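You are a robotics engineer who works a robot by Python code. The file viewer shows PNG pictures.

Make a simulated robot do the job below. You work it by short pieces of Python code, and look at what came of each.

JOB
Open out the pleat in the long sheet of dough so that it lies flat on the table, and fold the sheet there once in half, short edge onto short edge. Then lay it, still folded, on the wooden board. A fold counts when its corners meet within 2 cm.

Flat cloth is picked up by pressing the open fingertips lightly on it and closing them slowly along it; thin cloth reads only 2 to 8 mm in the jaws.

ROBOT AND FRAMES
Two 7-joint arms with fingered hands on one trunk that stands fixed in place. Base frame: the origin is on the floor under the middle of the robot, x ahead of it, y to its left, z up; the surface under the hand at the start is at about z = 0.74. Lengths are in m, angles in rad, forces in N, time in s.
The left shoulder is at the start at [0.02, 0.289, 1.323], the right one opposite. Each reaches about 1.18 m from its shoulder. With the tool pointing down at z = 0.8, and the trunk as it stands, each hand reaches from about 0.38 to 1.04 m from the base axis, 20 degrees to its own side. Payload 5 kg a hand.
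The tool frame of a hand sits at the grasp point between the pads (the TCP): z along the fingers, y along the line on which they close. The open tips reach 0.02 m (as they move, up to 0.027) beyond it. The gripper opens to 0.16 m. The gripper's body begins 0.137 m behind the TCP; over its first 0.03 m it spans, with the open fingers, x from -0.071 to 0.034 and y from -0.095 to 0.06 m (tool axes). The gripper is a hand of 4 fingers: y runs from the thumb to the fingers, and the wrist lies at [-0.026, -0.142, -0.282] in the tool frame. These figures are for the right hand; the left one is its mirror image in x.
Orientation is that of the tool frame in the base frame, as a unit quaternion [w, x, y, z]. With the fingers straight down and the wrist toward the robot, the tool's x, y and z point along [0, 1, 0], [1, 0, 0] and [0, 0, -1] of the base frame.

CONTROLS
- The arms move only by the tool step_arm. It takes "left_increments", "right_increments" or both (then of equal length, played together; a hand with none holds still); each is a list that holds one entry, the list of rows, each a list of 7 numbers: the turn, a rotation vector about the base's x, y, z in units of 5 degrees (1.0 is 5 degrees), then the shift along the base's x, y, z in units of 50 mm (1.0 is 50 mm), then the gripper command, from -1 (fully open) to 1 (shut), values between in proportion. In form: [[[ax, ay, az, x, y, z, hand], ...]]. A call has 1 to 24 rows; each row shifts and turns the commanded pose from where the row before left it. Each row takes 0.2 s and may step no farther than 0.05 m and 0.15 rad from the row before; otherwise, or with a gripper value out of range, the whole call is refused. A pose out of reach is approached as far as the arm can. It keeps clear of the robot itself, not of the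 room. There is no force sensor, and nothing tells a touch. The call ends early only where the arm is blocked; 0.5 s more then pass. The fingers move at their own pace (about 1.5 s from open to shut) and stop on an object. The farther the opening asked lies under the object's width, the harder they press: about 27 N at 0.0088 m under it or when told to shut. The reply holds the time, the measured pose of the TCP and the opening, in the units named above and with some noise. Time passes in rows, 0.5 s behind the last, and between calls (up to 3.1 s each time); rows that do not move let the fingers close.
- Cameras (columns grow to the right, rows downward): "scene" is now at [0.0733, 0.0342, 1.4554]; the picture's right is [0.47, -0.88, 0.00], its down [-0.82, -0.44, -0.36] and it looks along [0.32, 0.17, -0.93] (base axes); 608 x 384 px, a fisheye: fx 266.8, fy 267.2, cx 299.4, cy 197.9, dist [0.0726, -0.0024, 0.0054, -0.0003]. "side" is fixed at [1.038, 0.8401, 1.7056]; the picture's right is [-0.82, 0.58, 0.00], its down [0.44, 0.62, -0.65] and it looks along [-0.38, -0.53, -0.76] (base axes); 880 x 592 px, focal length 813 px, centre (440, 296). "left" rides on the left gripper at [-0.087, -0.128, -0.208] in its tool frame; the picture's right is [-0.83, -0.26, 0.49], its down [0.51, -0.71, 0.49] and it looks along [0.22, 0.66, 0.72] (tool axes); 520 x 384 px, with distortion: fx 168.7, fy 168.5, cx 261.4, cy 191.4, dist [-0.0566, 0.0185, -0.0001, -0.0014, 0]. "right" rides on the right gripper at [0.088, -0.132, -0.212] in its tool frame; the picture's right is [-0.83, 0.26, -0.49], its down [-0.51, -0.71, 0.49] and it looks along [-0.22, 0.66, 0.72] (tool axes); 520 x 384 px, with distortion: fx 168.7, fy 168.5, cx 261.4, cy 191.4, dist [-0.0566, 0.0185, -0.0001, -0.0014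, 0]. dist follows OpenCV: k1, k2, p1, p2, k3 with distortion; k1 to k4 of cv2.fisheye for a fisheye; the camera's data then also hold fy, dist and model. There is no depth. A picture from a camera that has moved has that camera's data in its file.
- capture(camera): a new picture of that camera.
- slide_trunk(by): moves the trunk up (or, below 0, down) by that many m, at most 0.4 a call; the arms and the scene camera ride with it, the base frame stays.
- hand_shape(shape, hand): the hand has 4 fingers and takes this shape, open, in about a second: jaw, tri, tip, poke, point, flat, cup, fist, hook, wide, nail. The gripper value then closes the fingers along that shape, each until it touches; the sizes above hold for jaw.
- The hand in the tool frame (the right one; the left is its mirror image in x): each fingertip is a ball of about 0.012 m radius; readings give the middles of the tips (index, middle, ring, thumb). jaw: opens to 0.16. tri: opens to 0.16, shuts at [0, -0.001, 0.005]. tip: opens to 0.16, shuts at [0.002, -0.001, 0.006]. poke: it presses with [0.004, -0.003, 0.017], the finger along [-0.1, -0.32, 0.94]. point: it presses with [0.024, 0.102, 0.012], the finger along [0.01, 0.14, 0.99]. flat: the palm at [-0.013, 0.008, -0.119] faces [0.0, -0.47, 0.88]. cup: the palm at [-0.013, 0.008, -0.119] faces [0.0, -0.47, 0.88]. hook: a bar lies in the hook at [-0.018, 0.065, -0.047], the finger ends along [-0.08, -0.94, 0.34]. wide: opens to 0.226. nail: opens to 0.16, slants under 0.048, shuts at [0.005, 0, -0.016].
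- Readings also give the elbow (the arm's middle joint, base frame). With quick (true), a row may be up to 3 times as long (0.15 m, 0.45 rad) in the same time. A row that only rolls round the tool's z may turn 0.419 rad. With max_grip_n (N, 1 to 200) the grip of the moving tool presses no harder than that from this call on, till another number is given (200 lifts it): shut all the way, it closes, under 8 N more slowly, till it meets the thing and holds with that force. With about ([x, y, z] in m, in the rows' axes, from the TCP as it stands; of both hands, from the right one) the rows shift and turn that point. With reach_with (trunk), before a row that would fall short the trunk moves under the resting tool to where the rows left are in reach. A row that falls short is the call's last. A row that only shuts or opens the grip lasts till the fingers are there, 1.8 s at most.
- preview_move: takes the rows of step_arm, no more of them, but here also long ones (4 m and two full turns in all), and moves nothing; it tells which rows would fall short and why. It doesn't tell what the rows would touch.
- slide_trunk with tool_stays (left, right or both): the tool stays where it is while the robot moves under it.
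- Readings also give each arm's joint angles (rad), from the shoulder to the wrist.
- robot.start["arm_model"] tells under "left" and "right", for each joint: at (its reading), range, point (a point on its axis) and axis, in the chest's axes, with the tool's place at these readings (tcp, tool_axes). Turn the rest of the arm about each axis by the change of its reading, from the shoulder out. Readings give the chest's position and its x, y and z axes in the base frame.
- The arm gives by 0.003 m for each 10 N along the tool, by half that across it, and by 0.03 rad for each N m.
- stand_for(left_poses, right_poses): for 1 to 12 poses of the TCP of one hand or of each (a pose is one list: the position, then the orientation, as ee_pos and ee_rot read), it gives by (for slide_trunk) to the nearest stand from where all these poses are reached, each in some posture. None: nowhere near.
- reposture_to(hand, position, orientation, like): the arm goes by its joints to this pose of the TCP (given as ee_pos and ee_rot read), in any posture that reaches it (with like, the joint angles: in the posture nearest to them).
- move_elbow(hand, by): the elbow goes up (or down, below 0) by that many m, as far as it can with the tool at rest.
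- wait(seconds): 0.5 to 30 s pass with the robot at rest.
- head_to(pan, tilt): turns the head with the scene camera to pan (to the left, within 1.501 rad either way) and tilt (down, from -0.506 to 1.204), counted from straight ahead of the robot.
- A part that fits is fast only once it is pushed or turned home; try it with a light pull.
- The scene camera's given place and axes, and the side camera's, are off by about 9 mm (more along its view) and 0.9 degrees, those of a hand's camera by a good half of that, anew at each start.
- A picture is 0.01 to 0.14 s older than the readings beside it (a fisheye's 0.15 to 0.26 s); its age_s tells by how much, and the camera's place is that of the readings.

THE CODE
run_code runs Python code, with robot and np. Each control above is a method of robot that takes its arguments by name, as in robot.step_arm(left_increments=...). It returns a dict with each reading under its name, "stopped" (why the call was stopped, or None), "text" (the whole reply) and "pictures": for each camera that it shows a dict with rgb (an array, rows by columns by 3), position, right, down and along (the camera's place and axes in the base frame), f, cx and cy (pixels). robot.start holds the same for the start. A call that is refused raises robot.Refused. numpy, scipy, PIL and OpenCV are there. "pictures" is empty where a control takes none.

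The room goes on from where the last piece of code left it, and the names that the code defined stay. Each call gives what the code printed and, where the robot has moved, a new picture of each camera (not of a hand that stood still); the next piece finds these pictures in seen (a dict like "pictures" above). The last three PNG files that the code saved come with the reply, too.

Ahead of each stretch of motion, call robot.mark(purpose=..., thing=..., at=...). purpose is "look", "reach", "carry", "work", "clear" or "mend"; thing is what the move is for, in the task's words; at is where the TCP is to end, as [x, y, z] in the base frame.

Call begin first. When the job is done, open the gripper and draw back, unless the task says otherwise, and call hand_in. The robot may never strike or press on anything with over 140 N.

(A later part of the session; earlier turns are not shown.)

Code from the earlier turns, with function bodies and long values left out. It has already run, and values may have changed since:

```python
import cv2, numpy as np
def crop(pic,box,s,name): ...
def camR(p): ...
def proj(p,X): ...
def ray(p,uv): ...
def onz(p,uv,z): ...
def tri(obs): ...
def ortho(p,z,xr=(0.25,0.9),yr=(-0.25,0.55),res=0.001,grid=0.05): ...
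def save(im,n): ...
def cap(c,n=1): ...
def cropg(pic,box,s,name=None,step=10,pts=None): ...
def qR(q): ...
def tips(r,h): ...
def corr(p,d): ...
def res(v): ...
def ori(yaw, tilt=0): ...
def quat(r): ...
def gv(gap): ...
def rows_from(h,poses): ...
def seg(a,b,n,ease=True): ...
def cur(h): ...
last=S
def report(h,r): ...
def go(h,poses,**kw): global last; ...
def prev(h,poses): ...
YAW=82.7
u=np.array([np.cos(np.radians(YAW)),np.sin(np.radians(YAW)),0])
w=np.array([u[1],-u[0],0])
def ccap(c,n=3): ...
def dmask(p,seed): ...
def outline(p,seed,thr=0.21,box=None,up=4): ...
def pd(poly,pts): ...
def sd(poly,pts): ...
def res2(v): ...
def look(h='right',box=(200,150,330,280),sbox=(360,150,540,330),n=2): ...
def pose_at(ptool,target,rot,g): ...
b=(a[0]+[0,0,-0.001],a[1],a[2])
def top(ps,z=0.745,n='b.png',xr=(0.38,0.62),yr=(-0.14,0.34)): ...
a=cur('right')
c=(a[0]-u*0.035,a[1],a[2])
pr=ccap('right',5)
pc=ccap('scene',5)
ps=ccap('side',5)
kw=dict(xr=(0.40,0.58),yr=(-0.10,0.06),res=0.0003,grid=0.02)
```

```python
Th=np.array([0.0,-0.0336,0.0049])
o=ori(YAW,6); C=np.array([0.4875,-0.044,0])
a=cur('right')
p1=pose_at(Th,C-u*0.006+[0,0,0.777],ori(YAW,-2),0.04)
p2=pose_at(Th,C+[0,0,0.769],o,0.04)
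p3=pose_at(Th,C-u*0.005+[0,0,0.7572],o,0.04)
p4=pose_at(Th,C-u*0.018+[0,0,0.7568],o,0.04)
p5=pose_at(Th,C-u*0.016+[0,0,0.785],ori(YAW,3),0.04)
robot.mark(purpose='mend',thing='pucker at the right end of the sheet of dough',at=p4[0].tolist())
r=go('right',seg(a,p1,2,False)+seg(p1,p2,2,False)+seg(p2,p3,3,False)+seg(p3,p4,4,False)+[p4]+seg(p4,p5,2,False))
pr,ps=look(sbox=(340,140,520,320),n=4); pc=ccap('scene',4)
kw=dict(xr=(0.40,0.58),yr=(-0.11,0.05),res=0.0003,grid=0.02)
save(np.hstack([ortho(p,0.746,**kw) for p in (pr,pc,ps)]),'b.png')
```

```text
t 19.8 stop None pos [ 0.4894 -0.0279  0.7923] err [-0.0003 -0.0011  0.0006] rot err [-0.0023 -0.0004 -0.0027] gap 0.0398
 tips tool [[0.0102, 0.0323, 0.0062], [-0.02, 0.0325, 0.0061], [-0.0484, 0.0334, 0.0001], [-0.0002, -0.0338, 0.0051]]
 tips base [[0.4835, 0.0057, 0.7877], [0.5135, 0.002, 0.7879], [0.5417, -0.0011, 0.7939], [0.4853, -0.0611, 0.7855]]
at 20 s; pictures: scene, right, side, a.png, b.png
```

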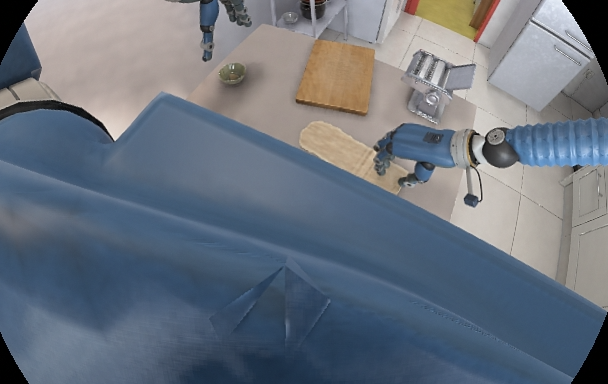

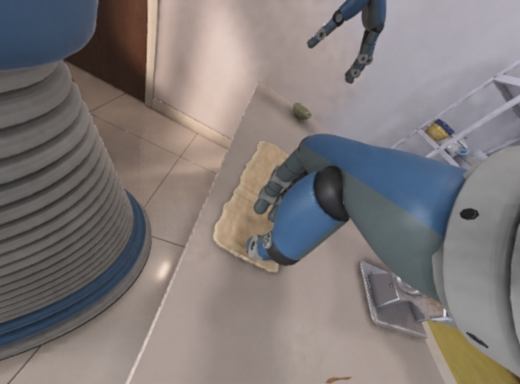

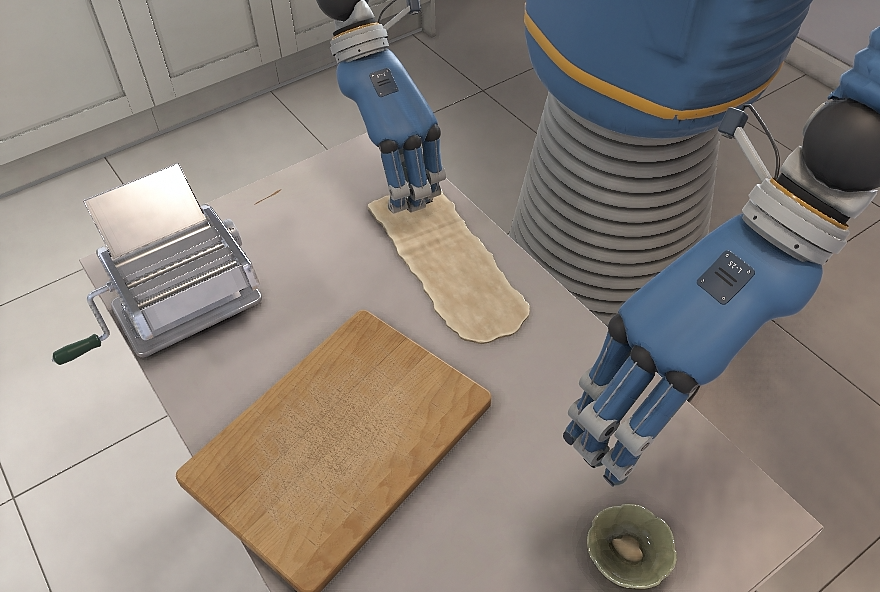

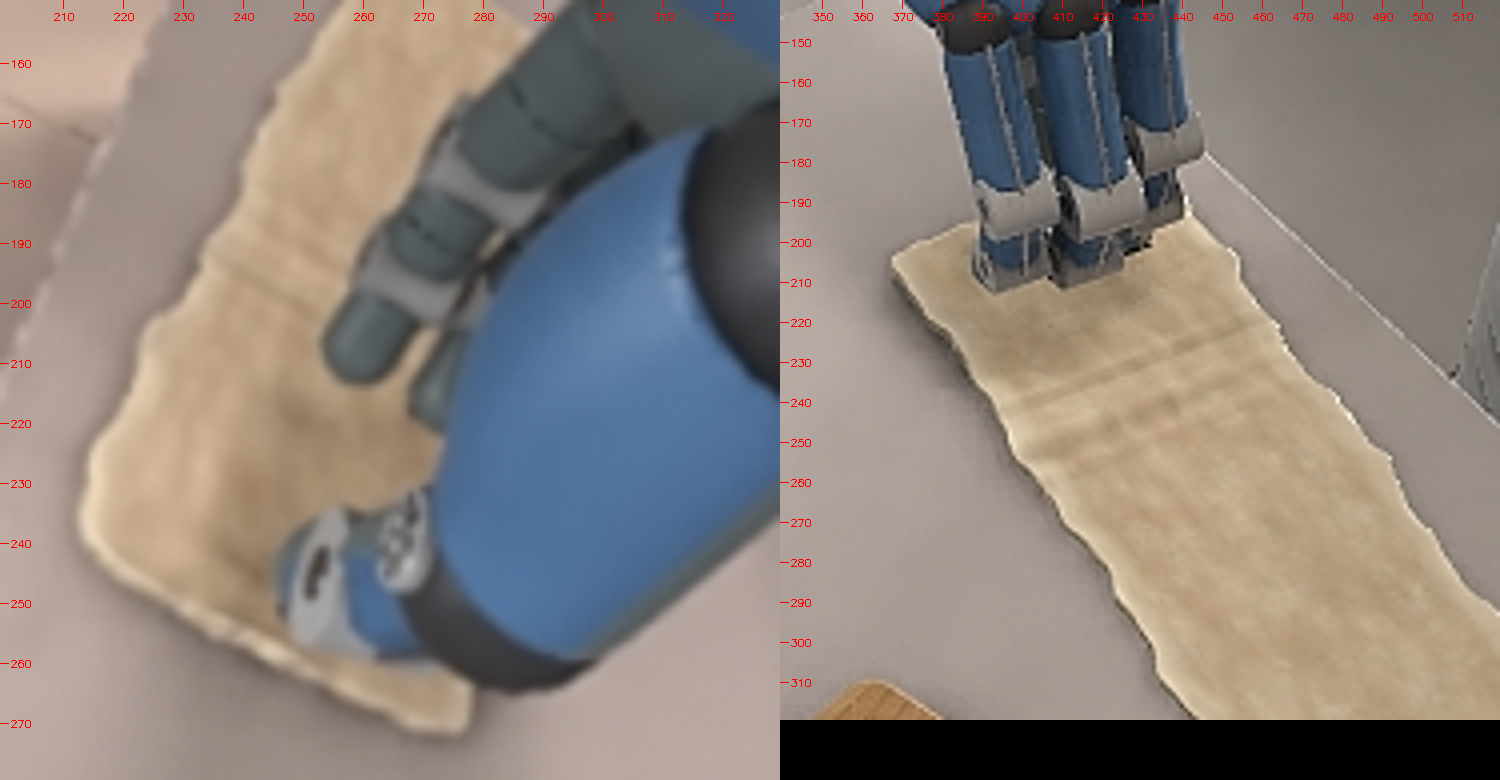

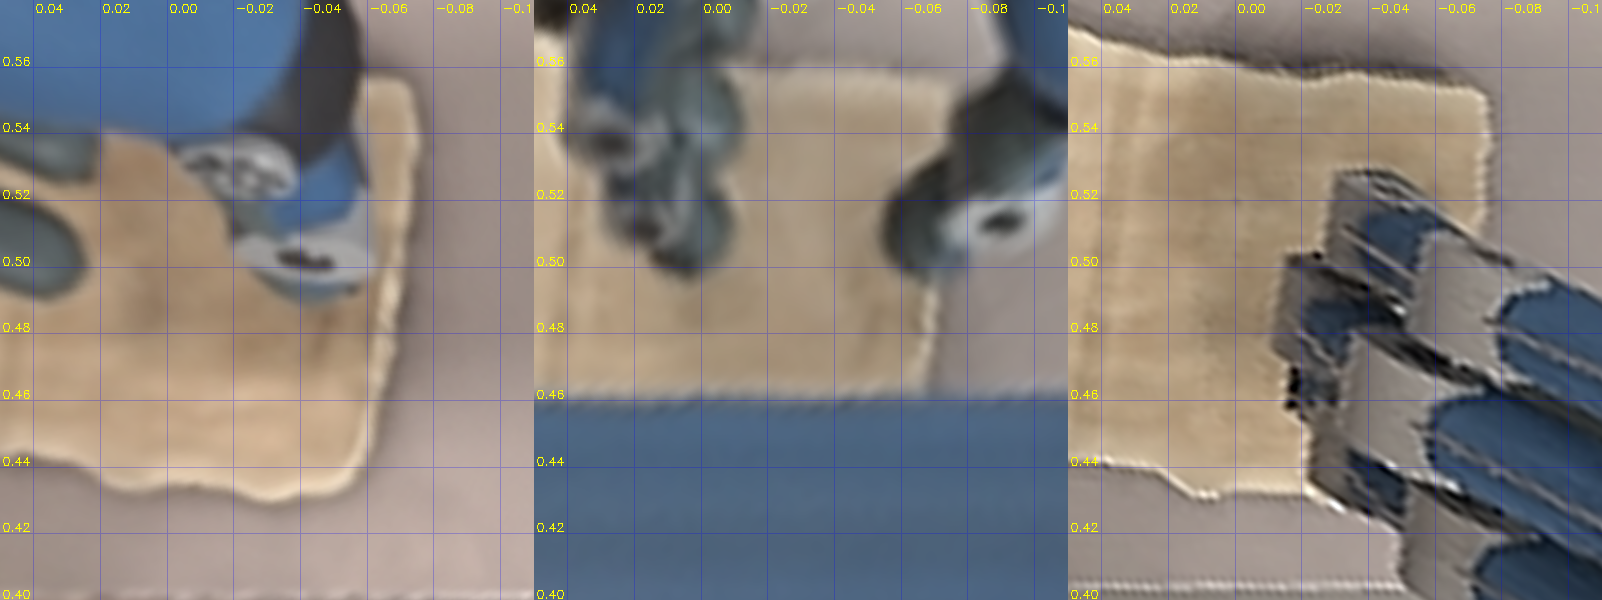

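```python
ps=ccap('side',6); pl=ccap('left',4); pc=ccap('scene',4); pr=ccap('right',4)
PF=dict(side=ps,left=pl,scene=pc,right=pr)
kw=dict(xr=(0.41,0.62),yr=(-0.11,0.33),res=0.0004,grid=0.02)
save(np.vstack([ortho(p,0.7455,**kw) for p in (ps,pc)]),'a.png')
save(np.vstack([ortho(p,0.7455,**kw) for p in (pl,pr)]),'b.png')
```

```text
at 20 s; pictures: a.png, b.png
```

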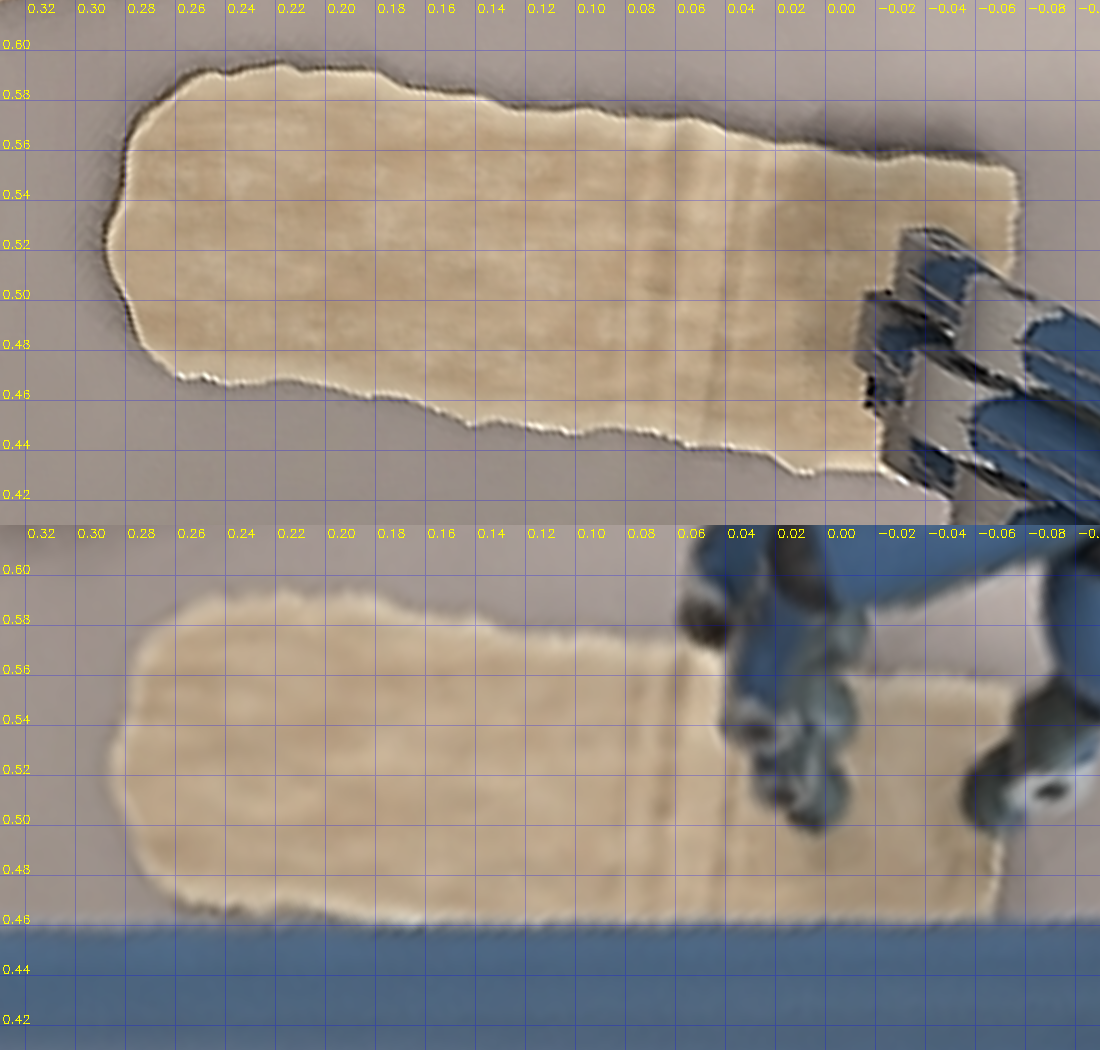

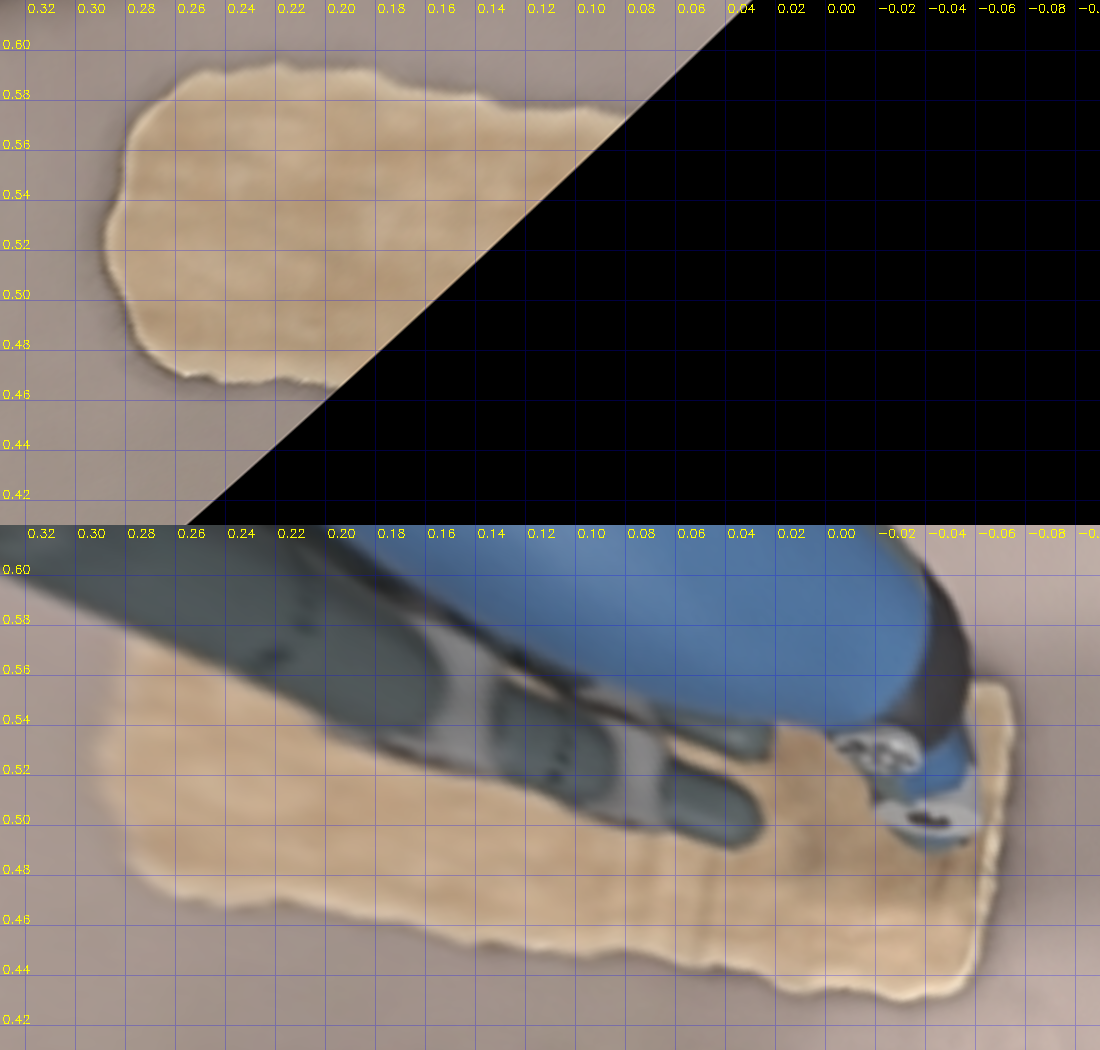

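```python
M=np.array([0.512,0.1048,0]); o=ori(YAW,0)
Cm=np.array([-0.002,-0.001,0])
a=cur('right'); b=pose_at(Cm,M-u*0.01+[0,0,0.787],o,0.062); c=pose_at(Cm,M+[0.0008,0.0005,0.761],o,0.062)
prev('right',[b,c,(M+[0,0,0.92],o,0),(M+[0.01,-0.1,0.85],ori(88,15),0),(M+[0.01,-0.2,0.765],ori(88,30),0)])
robot.mark(purpose='reach',thing='middle of the sheet of dough',at=c[0].tolist())
r=go('right',seg(a,b,6)+seg(b,c,3)+[c])
pr,ps=look(sbox=(360,170,540,350))
```

```text
every row is in reach
right fingertips at the last pose, as now bent (base frame): [[0.512, -0.066, 0.777], [0.543, -0.066, 0.777], [0.571, -0.07, 0.782], [0.521, -0.124, 0.744]]
t 22.4 stop None pos [0.5105 0.1039 0.7633] err [-0.0004 -0.0026  0.0023] rot err [0.0003 0.004  0.0013] gap 0.0609
 tips tool [[0.0105, 0.0432, 0.0065], [-0.0197, 0.0431, 0.0061], [-0.0482, 0.0441, 0.0004], [-0.0005, -0.0449, 0.0051]]
 tips base [[0.5055, 0.1481, 0.7568], [0.5354, 0.1442, 0.7571], [0.5639, 0.1416, 0.7627], [0.5053, 0.0593, 0.7582]]
at 22 s; pictures: scene, right, side, a.png
```

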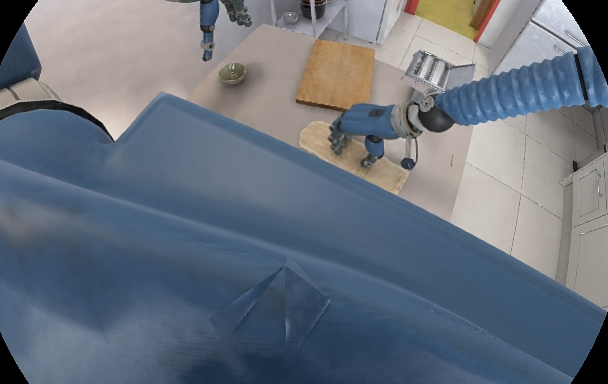

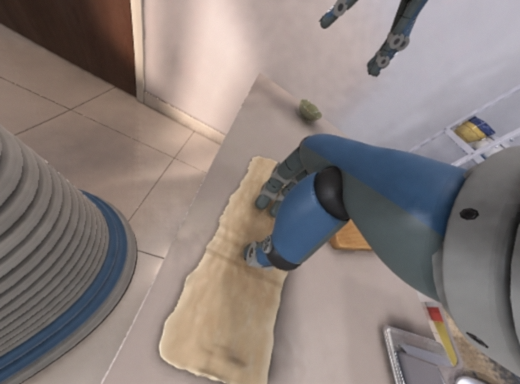

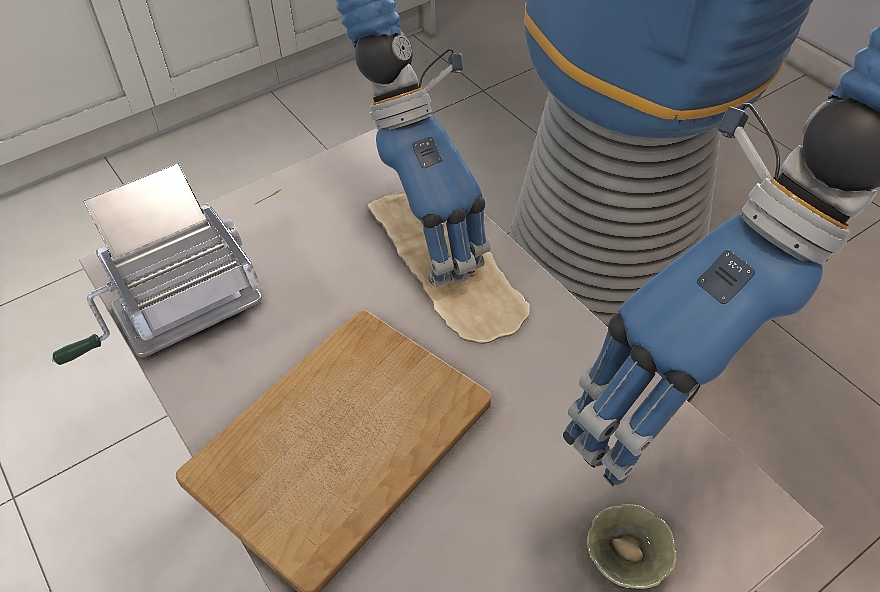

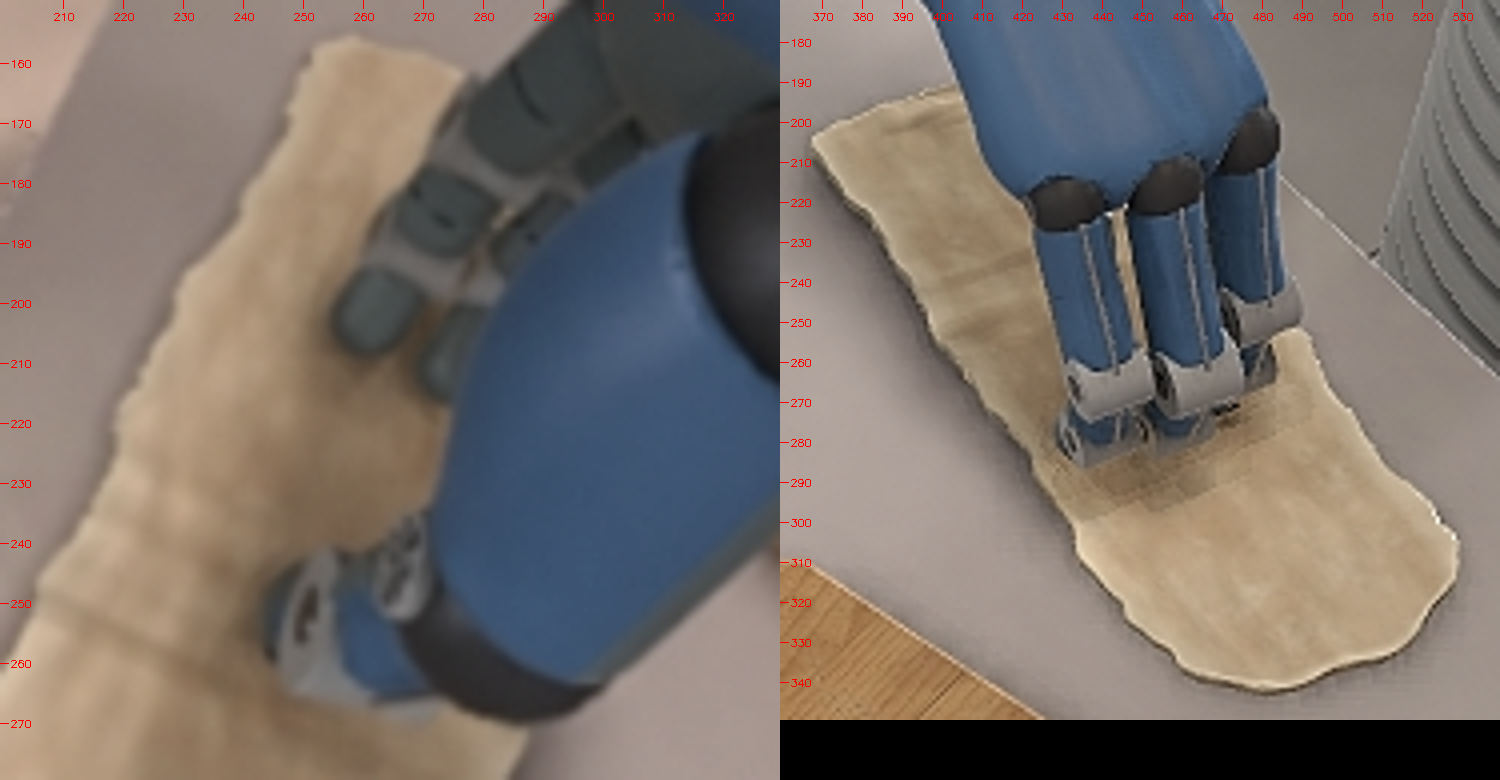

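```python
def ortho2(p,z,org,uu,sr,wr,res=0.0004,grid=0.02):
    ww=np.array([uu[1],-uu[0],0]); ss=np.arange(sr[1],sr[0],-res); ws=np.arange(wr[1],wr[0],-res)
    W,Sg=np.meshgrid(ws,ss,indexing='ij')
    X=np.array([org[0],org[1],z])+Sg.reshape(-1,1)*uu+W.reshape(-1,1)*ww
    uv=proj(p,X).reshape(*W.shape,2).astype(np.float32); im=cv2.remap(p['rgb'],uv[...,0],uv[...,1],cv2.INTER_CUBIC)
    if grid:
        ov=im.copy()
        for x in np.arange(np.ceil(wr[0]/grid)*grid,wr[1],grid):
            k=int(round((wr[1]-x)/res)); cv2.line(ov,(0,k),(im.shape[1],k),(0,0,255),1)
            for q in (im,ov): cv2.putText(q,'%.2f'%x,(2,k-2),0,0.4,(255,255,0),1)
        for y in np.arange(np.ceil(sr[0]/grid)*grid,sr[1],grid):
            k=int(round((sr[1]-y)/res)); cv2.line(ov,(k,0),(k,im.shape[0]),(0,0,255),1)
            for q in (im,ov): cv2.putText(q,'%.2f'%y,(k+2,12),0,0.4,(255,255,0),1)
        im=cv2.addWeighted(im,0.75,ov,0.25,0)
    return im
t=tips(last,'right'); mid=(t[:2].mean(0)+t[3])/2; print(mid)
ps=ccap('side',5); pr=ccap('right',5)
A=ortho2(ps,0.7455,mid,u,(0.08,0.21),(-0.09,0.09),res=0.00025,grid=0.01)
B=ortho2(pr,0.7455,mid,u,(-0.21,-0.08),(-0.09,0.09),res=0.00025,grid=0.01)
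B2=ortho2(ps,0.7455,mid,u,(-0.21,-0.08),(-0.09,0.09),res=0.00025,grid=0.01)
save(np.hstack([A,B,B2]),'a.png')
n=min(A.shape[1],B.shape[1]); save(cv2.addWeighted(A[:,:n],0.5,np.ascontiguousarray(B[:,::-1][:,:n]),0.5,0),'b.png')
```

```text
[0.5129 0.1027 0.7576]
at 22 s; pictures: a.png, b.png
```

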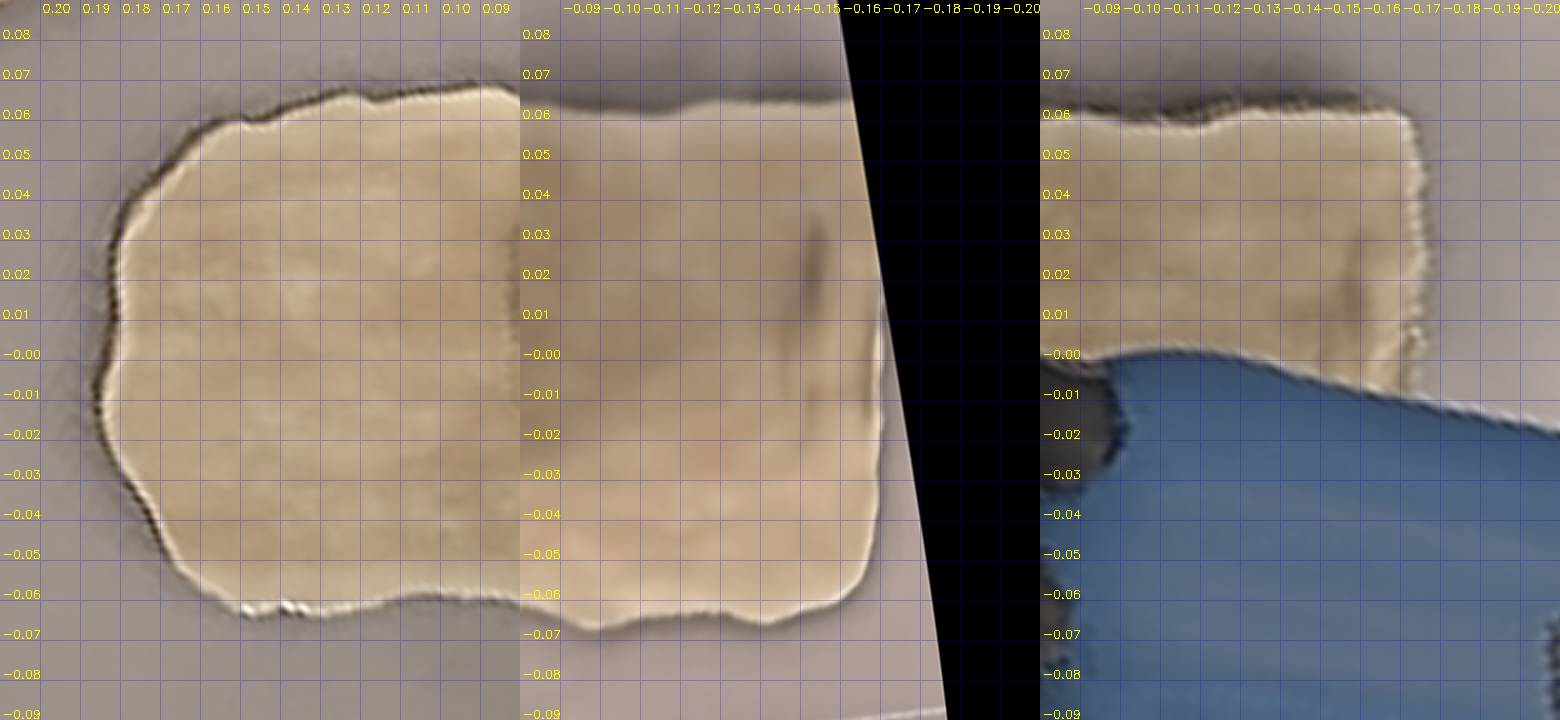

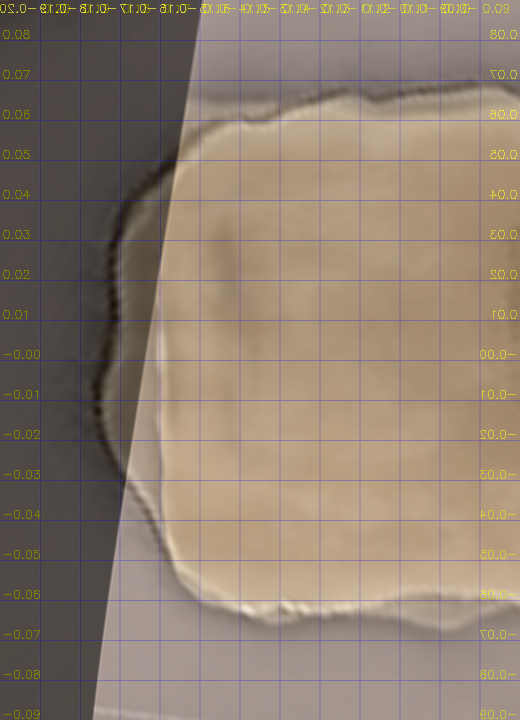

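```python
a=cur('right'); c=(a[0]+[0,-0.001,-0.0003],a[1],0.0)
robot.mark(purpose='reach',thing='middle of the sheet of dough',at=c[0].tolist())
r=go('right',seg(a,c,13,False)+[c])
pr,ps=look(sbox=(360,170,540,350))
top(ps)
```

```text
t 25.8 stop None pos [0.5104 0.104  0.763 ] err [-0.0005 -0.0015  0.0023] rot err [0.0003 0.004  0.0013] gap 0.0102
 tips tool [[0.0121, 0.0155, 0.0047], [-0.0195, 0.013, 0.0036], [-0.0479, 0.0141, 0.0001], [0.0024, -0.0056, 0.0008]]
 tips base [[0.5003, 0.1209, 0.7583], [0.5314, 0.1144, 0.7593], [0.5597, 0.112, 0.7627], [0.5073, 0.0987, 0.7622]]
at 26 s; pictures: scene, right, side, a.png, b.png
```

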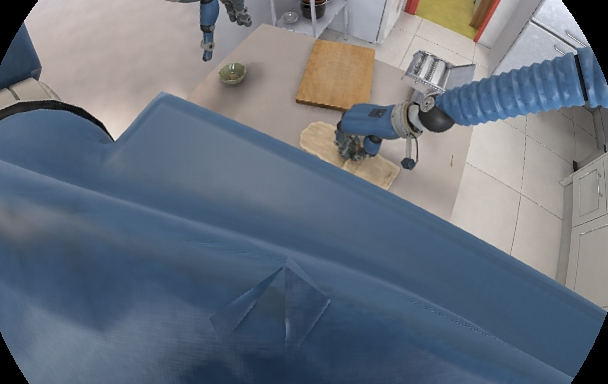

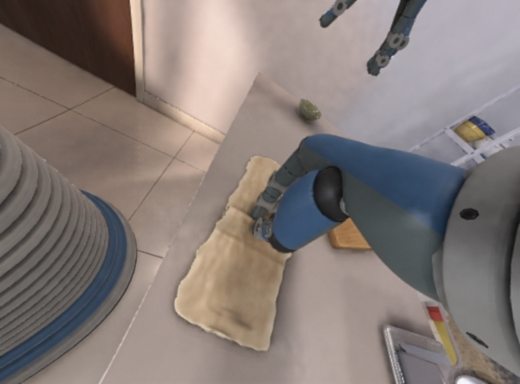

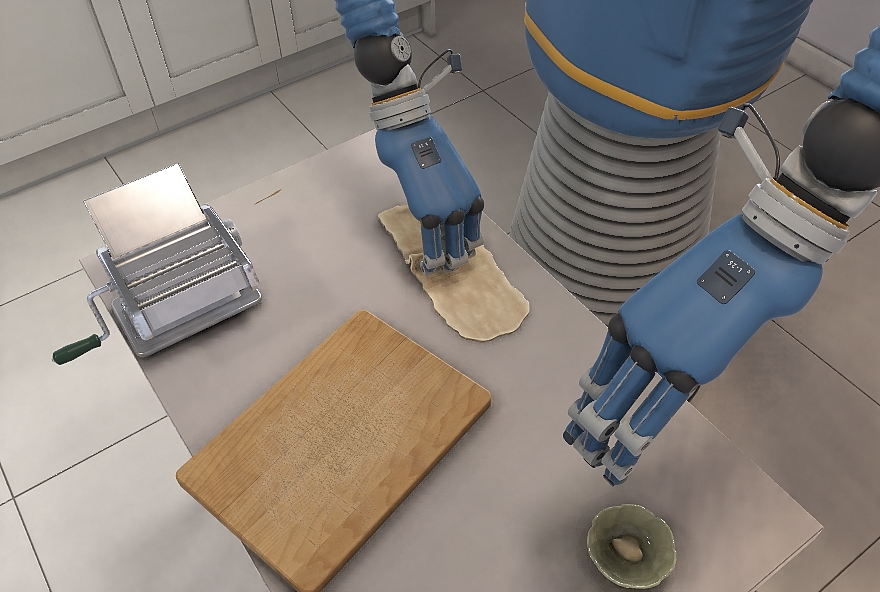

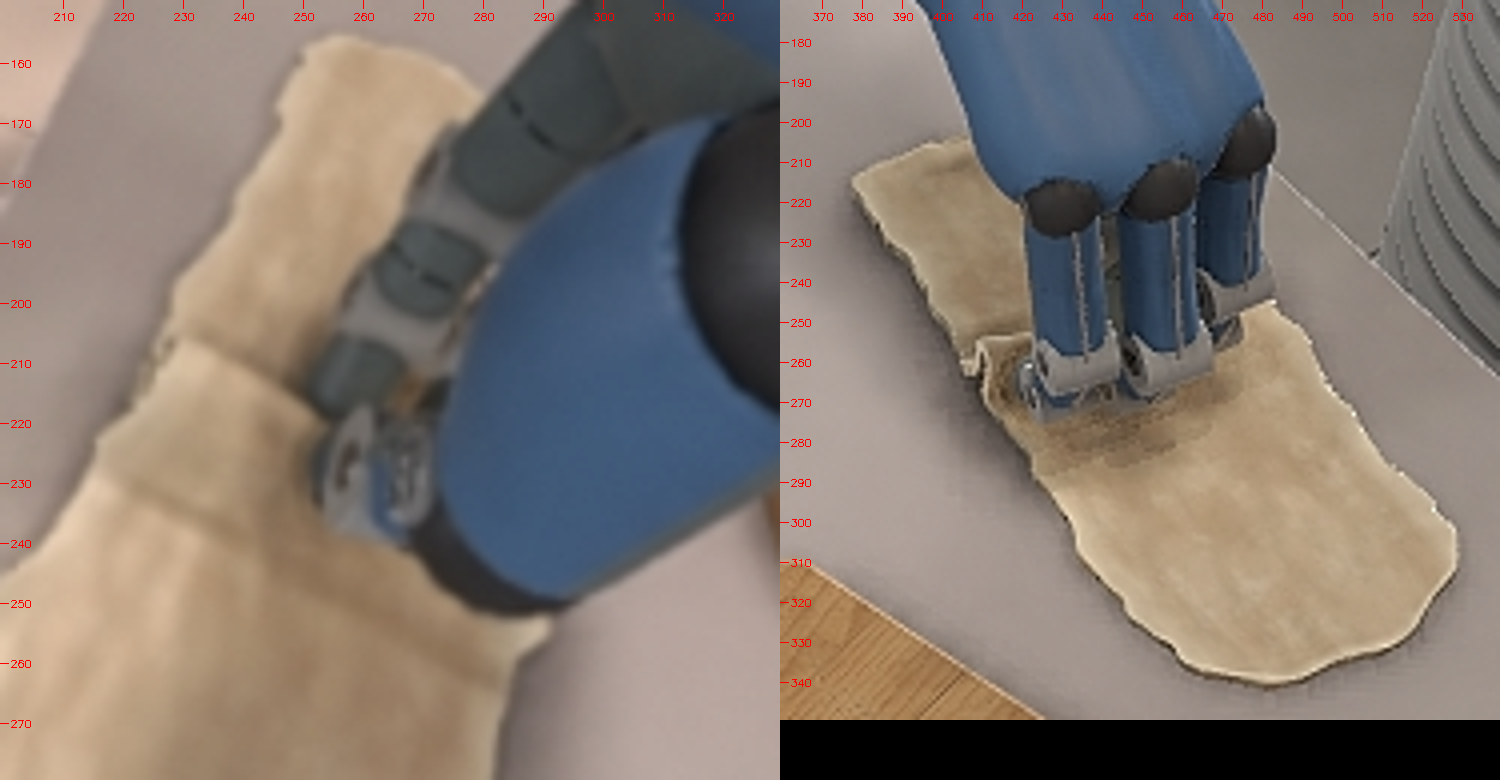

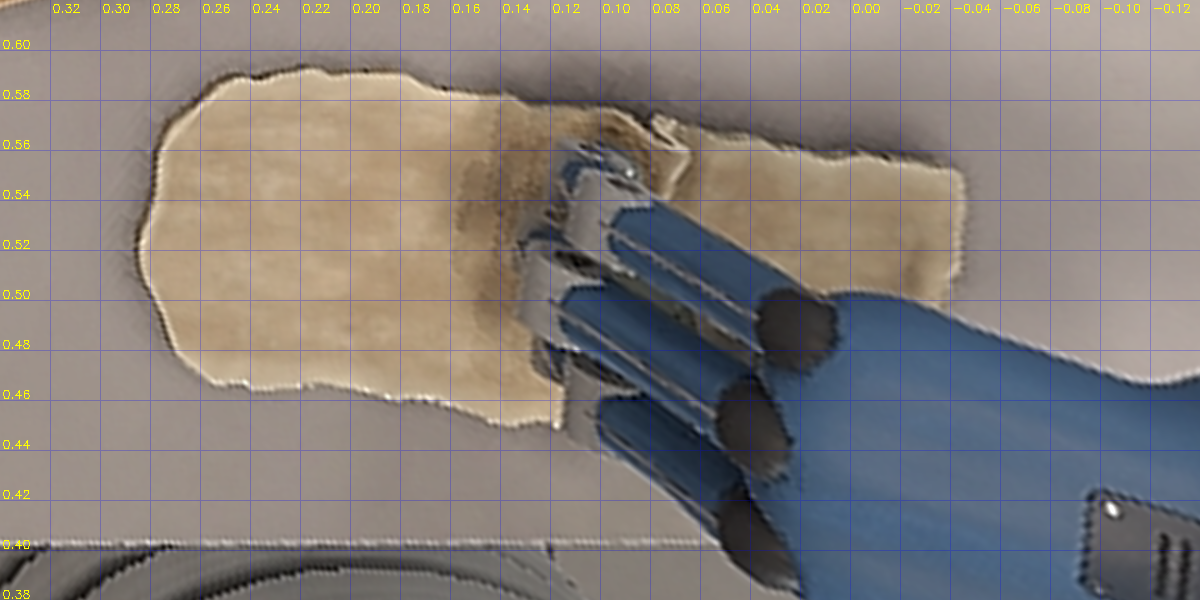

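```python
ps=ccap('side',5); pr=ccap('right',5); pc=ccap('scene',5)
kw=dict(sr=(-0.18,0.2),wr=(-0.08,0.08),res=0.00035,grid=0.01)
save(np.vstack([ortho2(p,0.7455,mid,u,**kw) for p in (ps,pr)]),'a.png')
A=cropg(ps,(395,235,455,290),12); B=cropg(pr,(205,190,275,245),12); save(np.hstack([A,B]),'b.png')
cropg(pc,(310,110,400,190),10,'c.png')
print((tips(last,'right')-mid)@u,(tips(last,'right')-mid)@w)
```

```text
[ 0.0164  0.014   0.0151 -0.0046] [-0.0148  0.0168  0.0452 -0.005 ]
at 26 s; pictures: a.png, b.png, c.png
```

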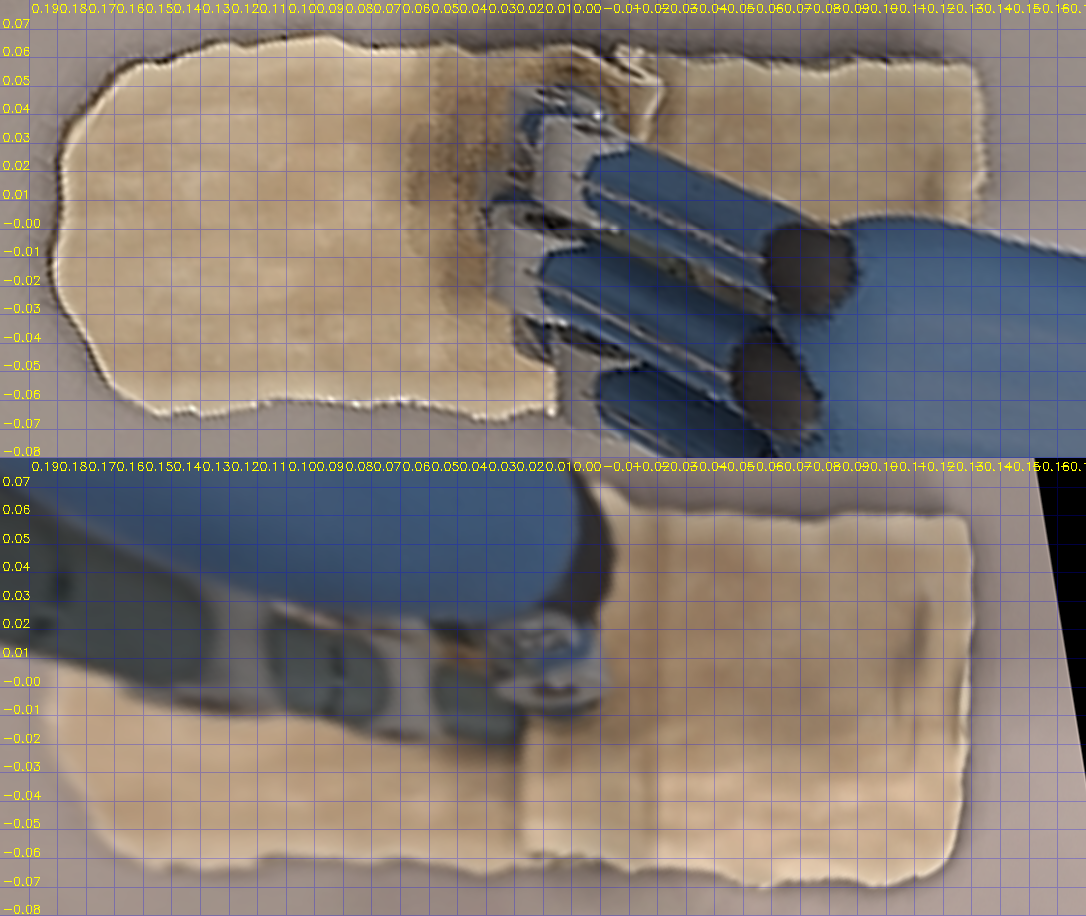

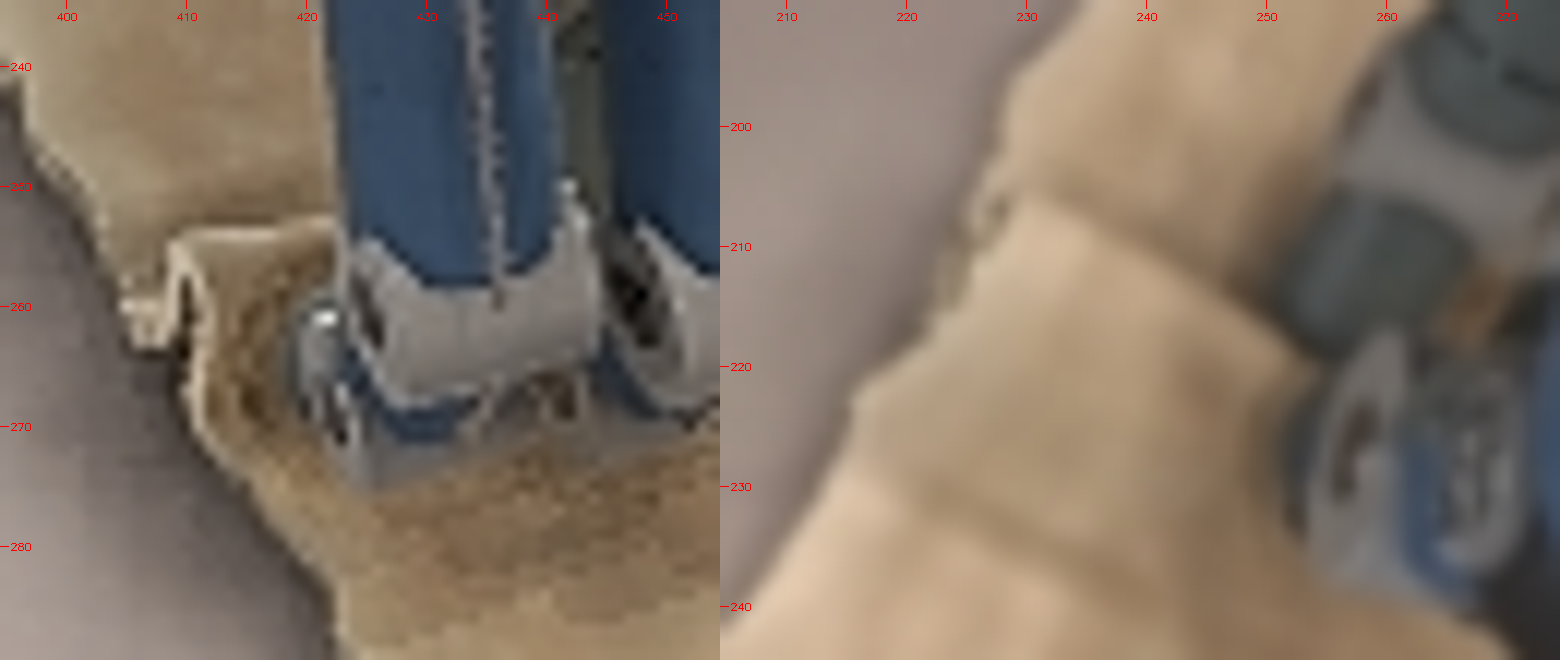

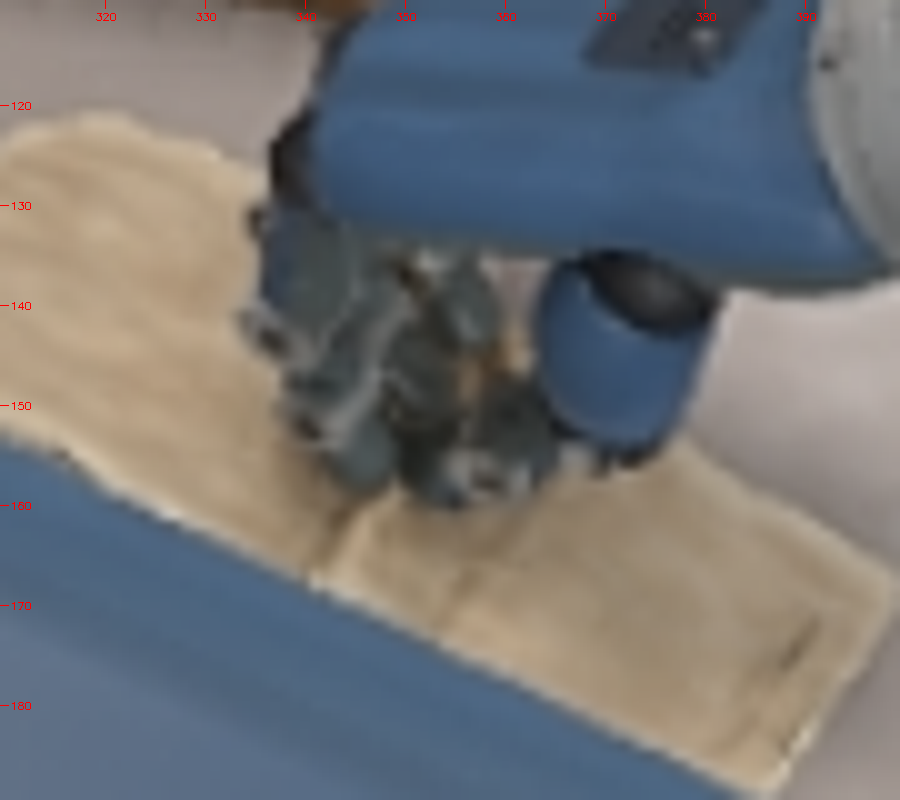

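```python
a=cur('right'); m0=np.array([mid[0],mid[1],0])
def thumb_t(g): return np.array([0.0,-(g/2+0.0137),0.0049])
def fing_t(g): return np.array([-0.004,g/2+0.012,0.0063])
b=pose_at(thumb_t(0.048),m0-u*0.042-w*0.002+[0,0,0.7562],ori(YAW,3),0.048)
print(a[0],b[0])
robot.mark(purpose='mend',thing='middle of the sheet of dough',at=b[0].tolist())
r=go('right',seg(a,b,9,False)+[b])
def sw(X): X=np.atleast_2d(X); return np.c_[(X-mid)@u,(X-mid)@w,X[:,2]].round(4).tolist()
print(sw(tips(last,'right')))
def views(sr=(-0.2,0.2),wr=(-0.08,0.08),z=0.7455,n=3):
    ps=ccap('side',n); pr=ccap('right',n)
    kw=dict(sr=sr,wr=wr,res=0.00035,grid=0.02)
    save(np.vstack([ortho2(p,z,mid,u,**kw) for p in (ps,pr)]),'b.png'); return ps,pr
ps,pr=views()
A=cropg(ps,(390,220,500,310),8); B=cropg(pr,(200,180,290,270),8); save(np.hstack([A,B]),'a.png')
```

```text
[0.5109 0.1055 0.7607] [0.5103 0.0984 0.7631]
t 28.6 stop None pos [0.5103 0.0957 0.7648] err [-0.     -0.0027  0.0017] rot err [-0.0022  0.0014  0.0014] gap 0.0481
 tips tool [[0.0106, 0.0362, 0.0063], [-0.0188, 0.0356, 0.0066], [-0.049, 0.0373, 0.0001], [0.0002, -0.0401, 0.0049]]
 tips base [[0.5044, 0.1332, 0.7603], [0.5335, 0.1289, 0.76], [0.5636, 0.1265, 0.7665], [0.5051, 0.0562, 0.7579]]
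[[0.0292, -0.0123, 0.7603], [0.0286, 0.0171, 0.76], [0.03, 0.0473, 0.7665], [-0.0471, -0.0018, 0.7579]]
at 29 s; pictures: scene, right, side, b.png, a.png
```

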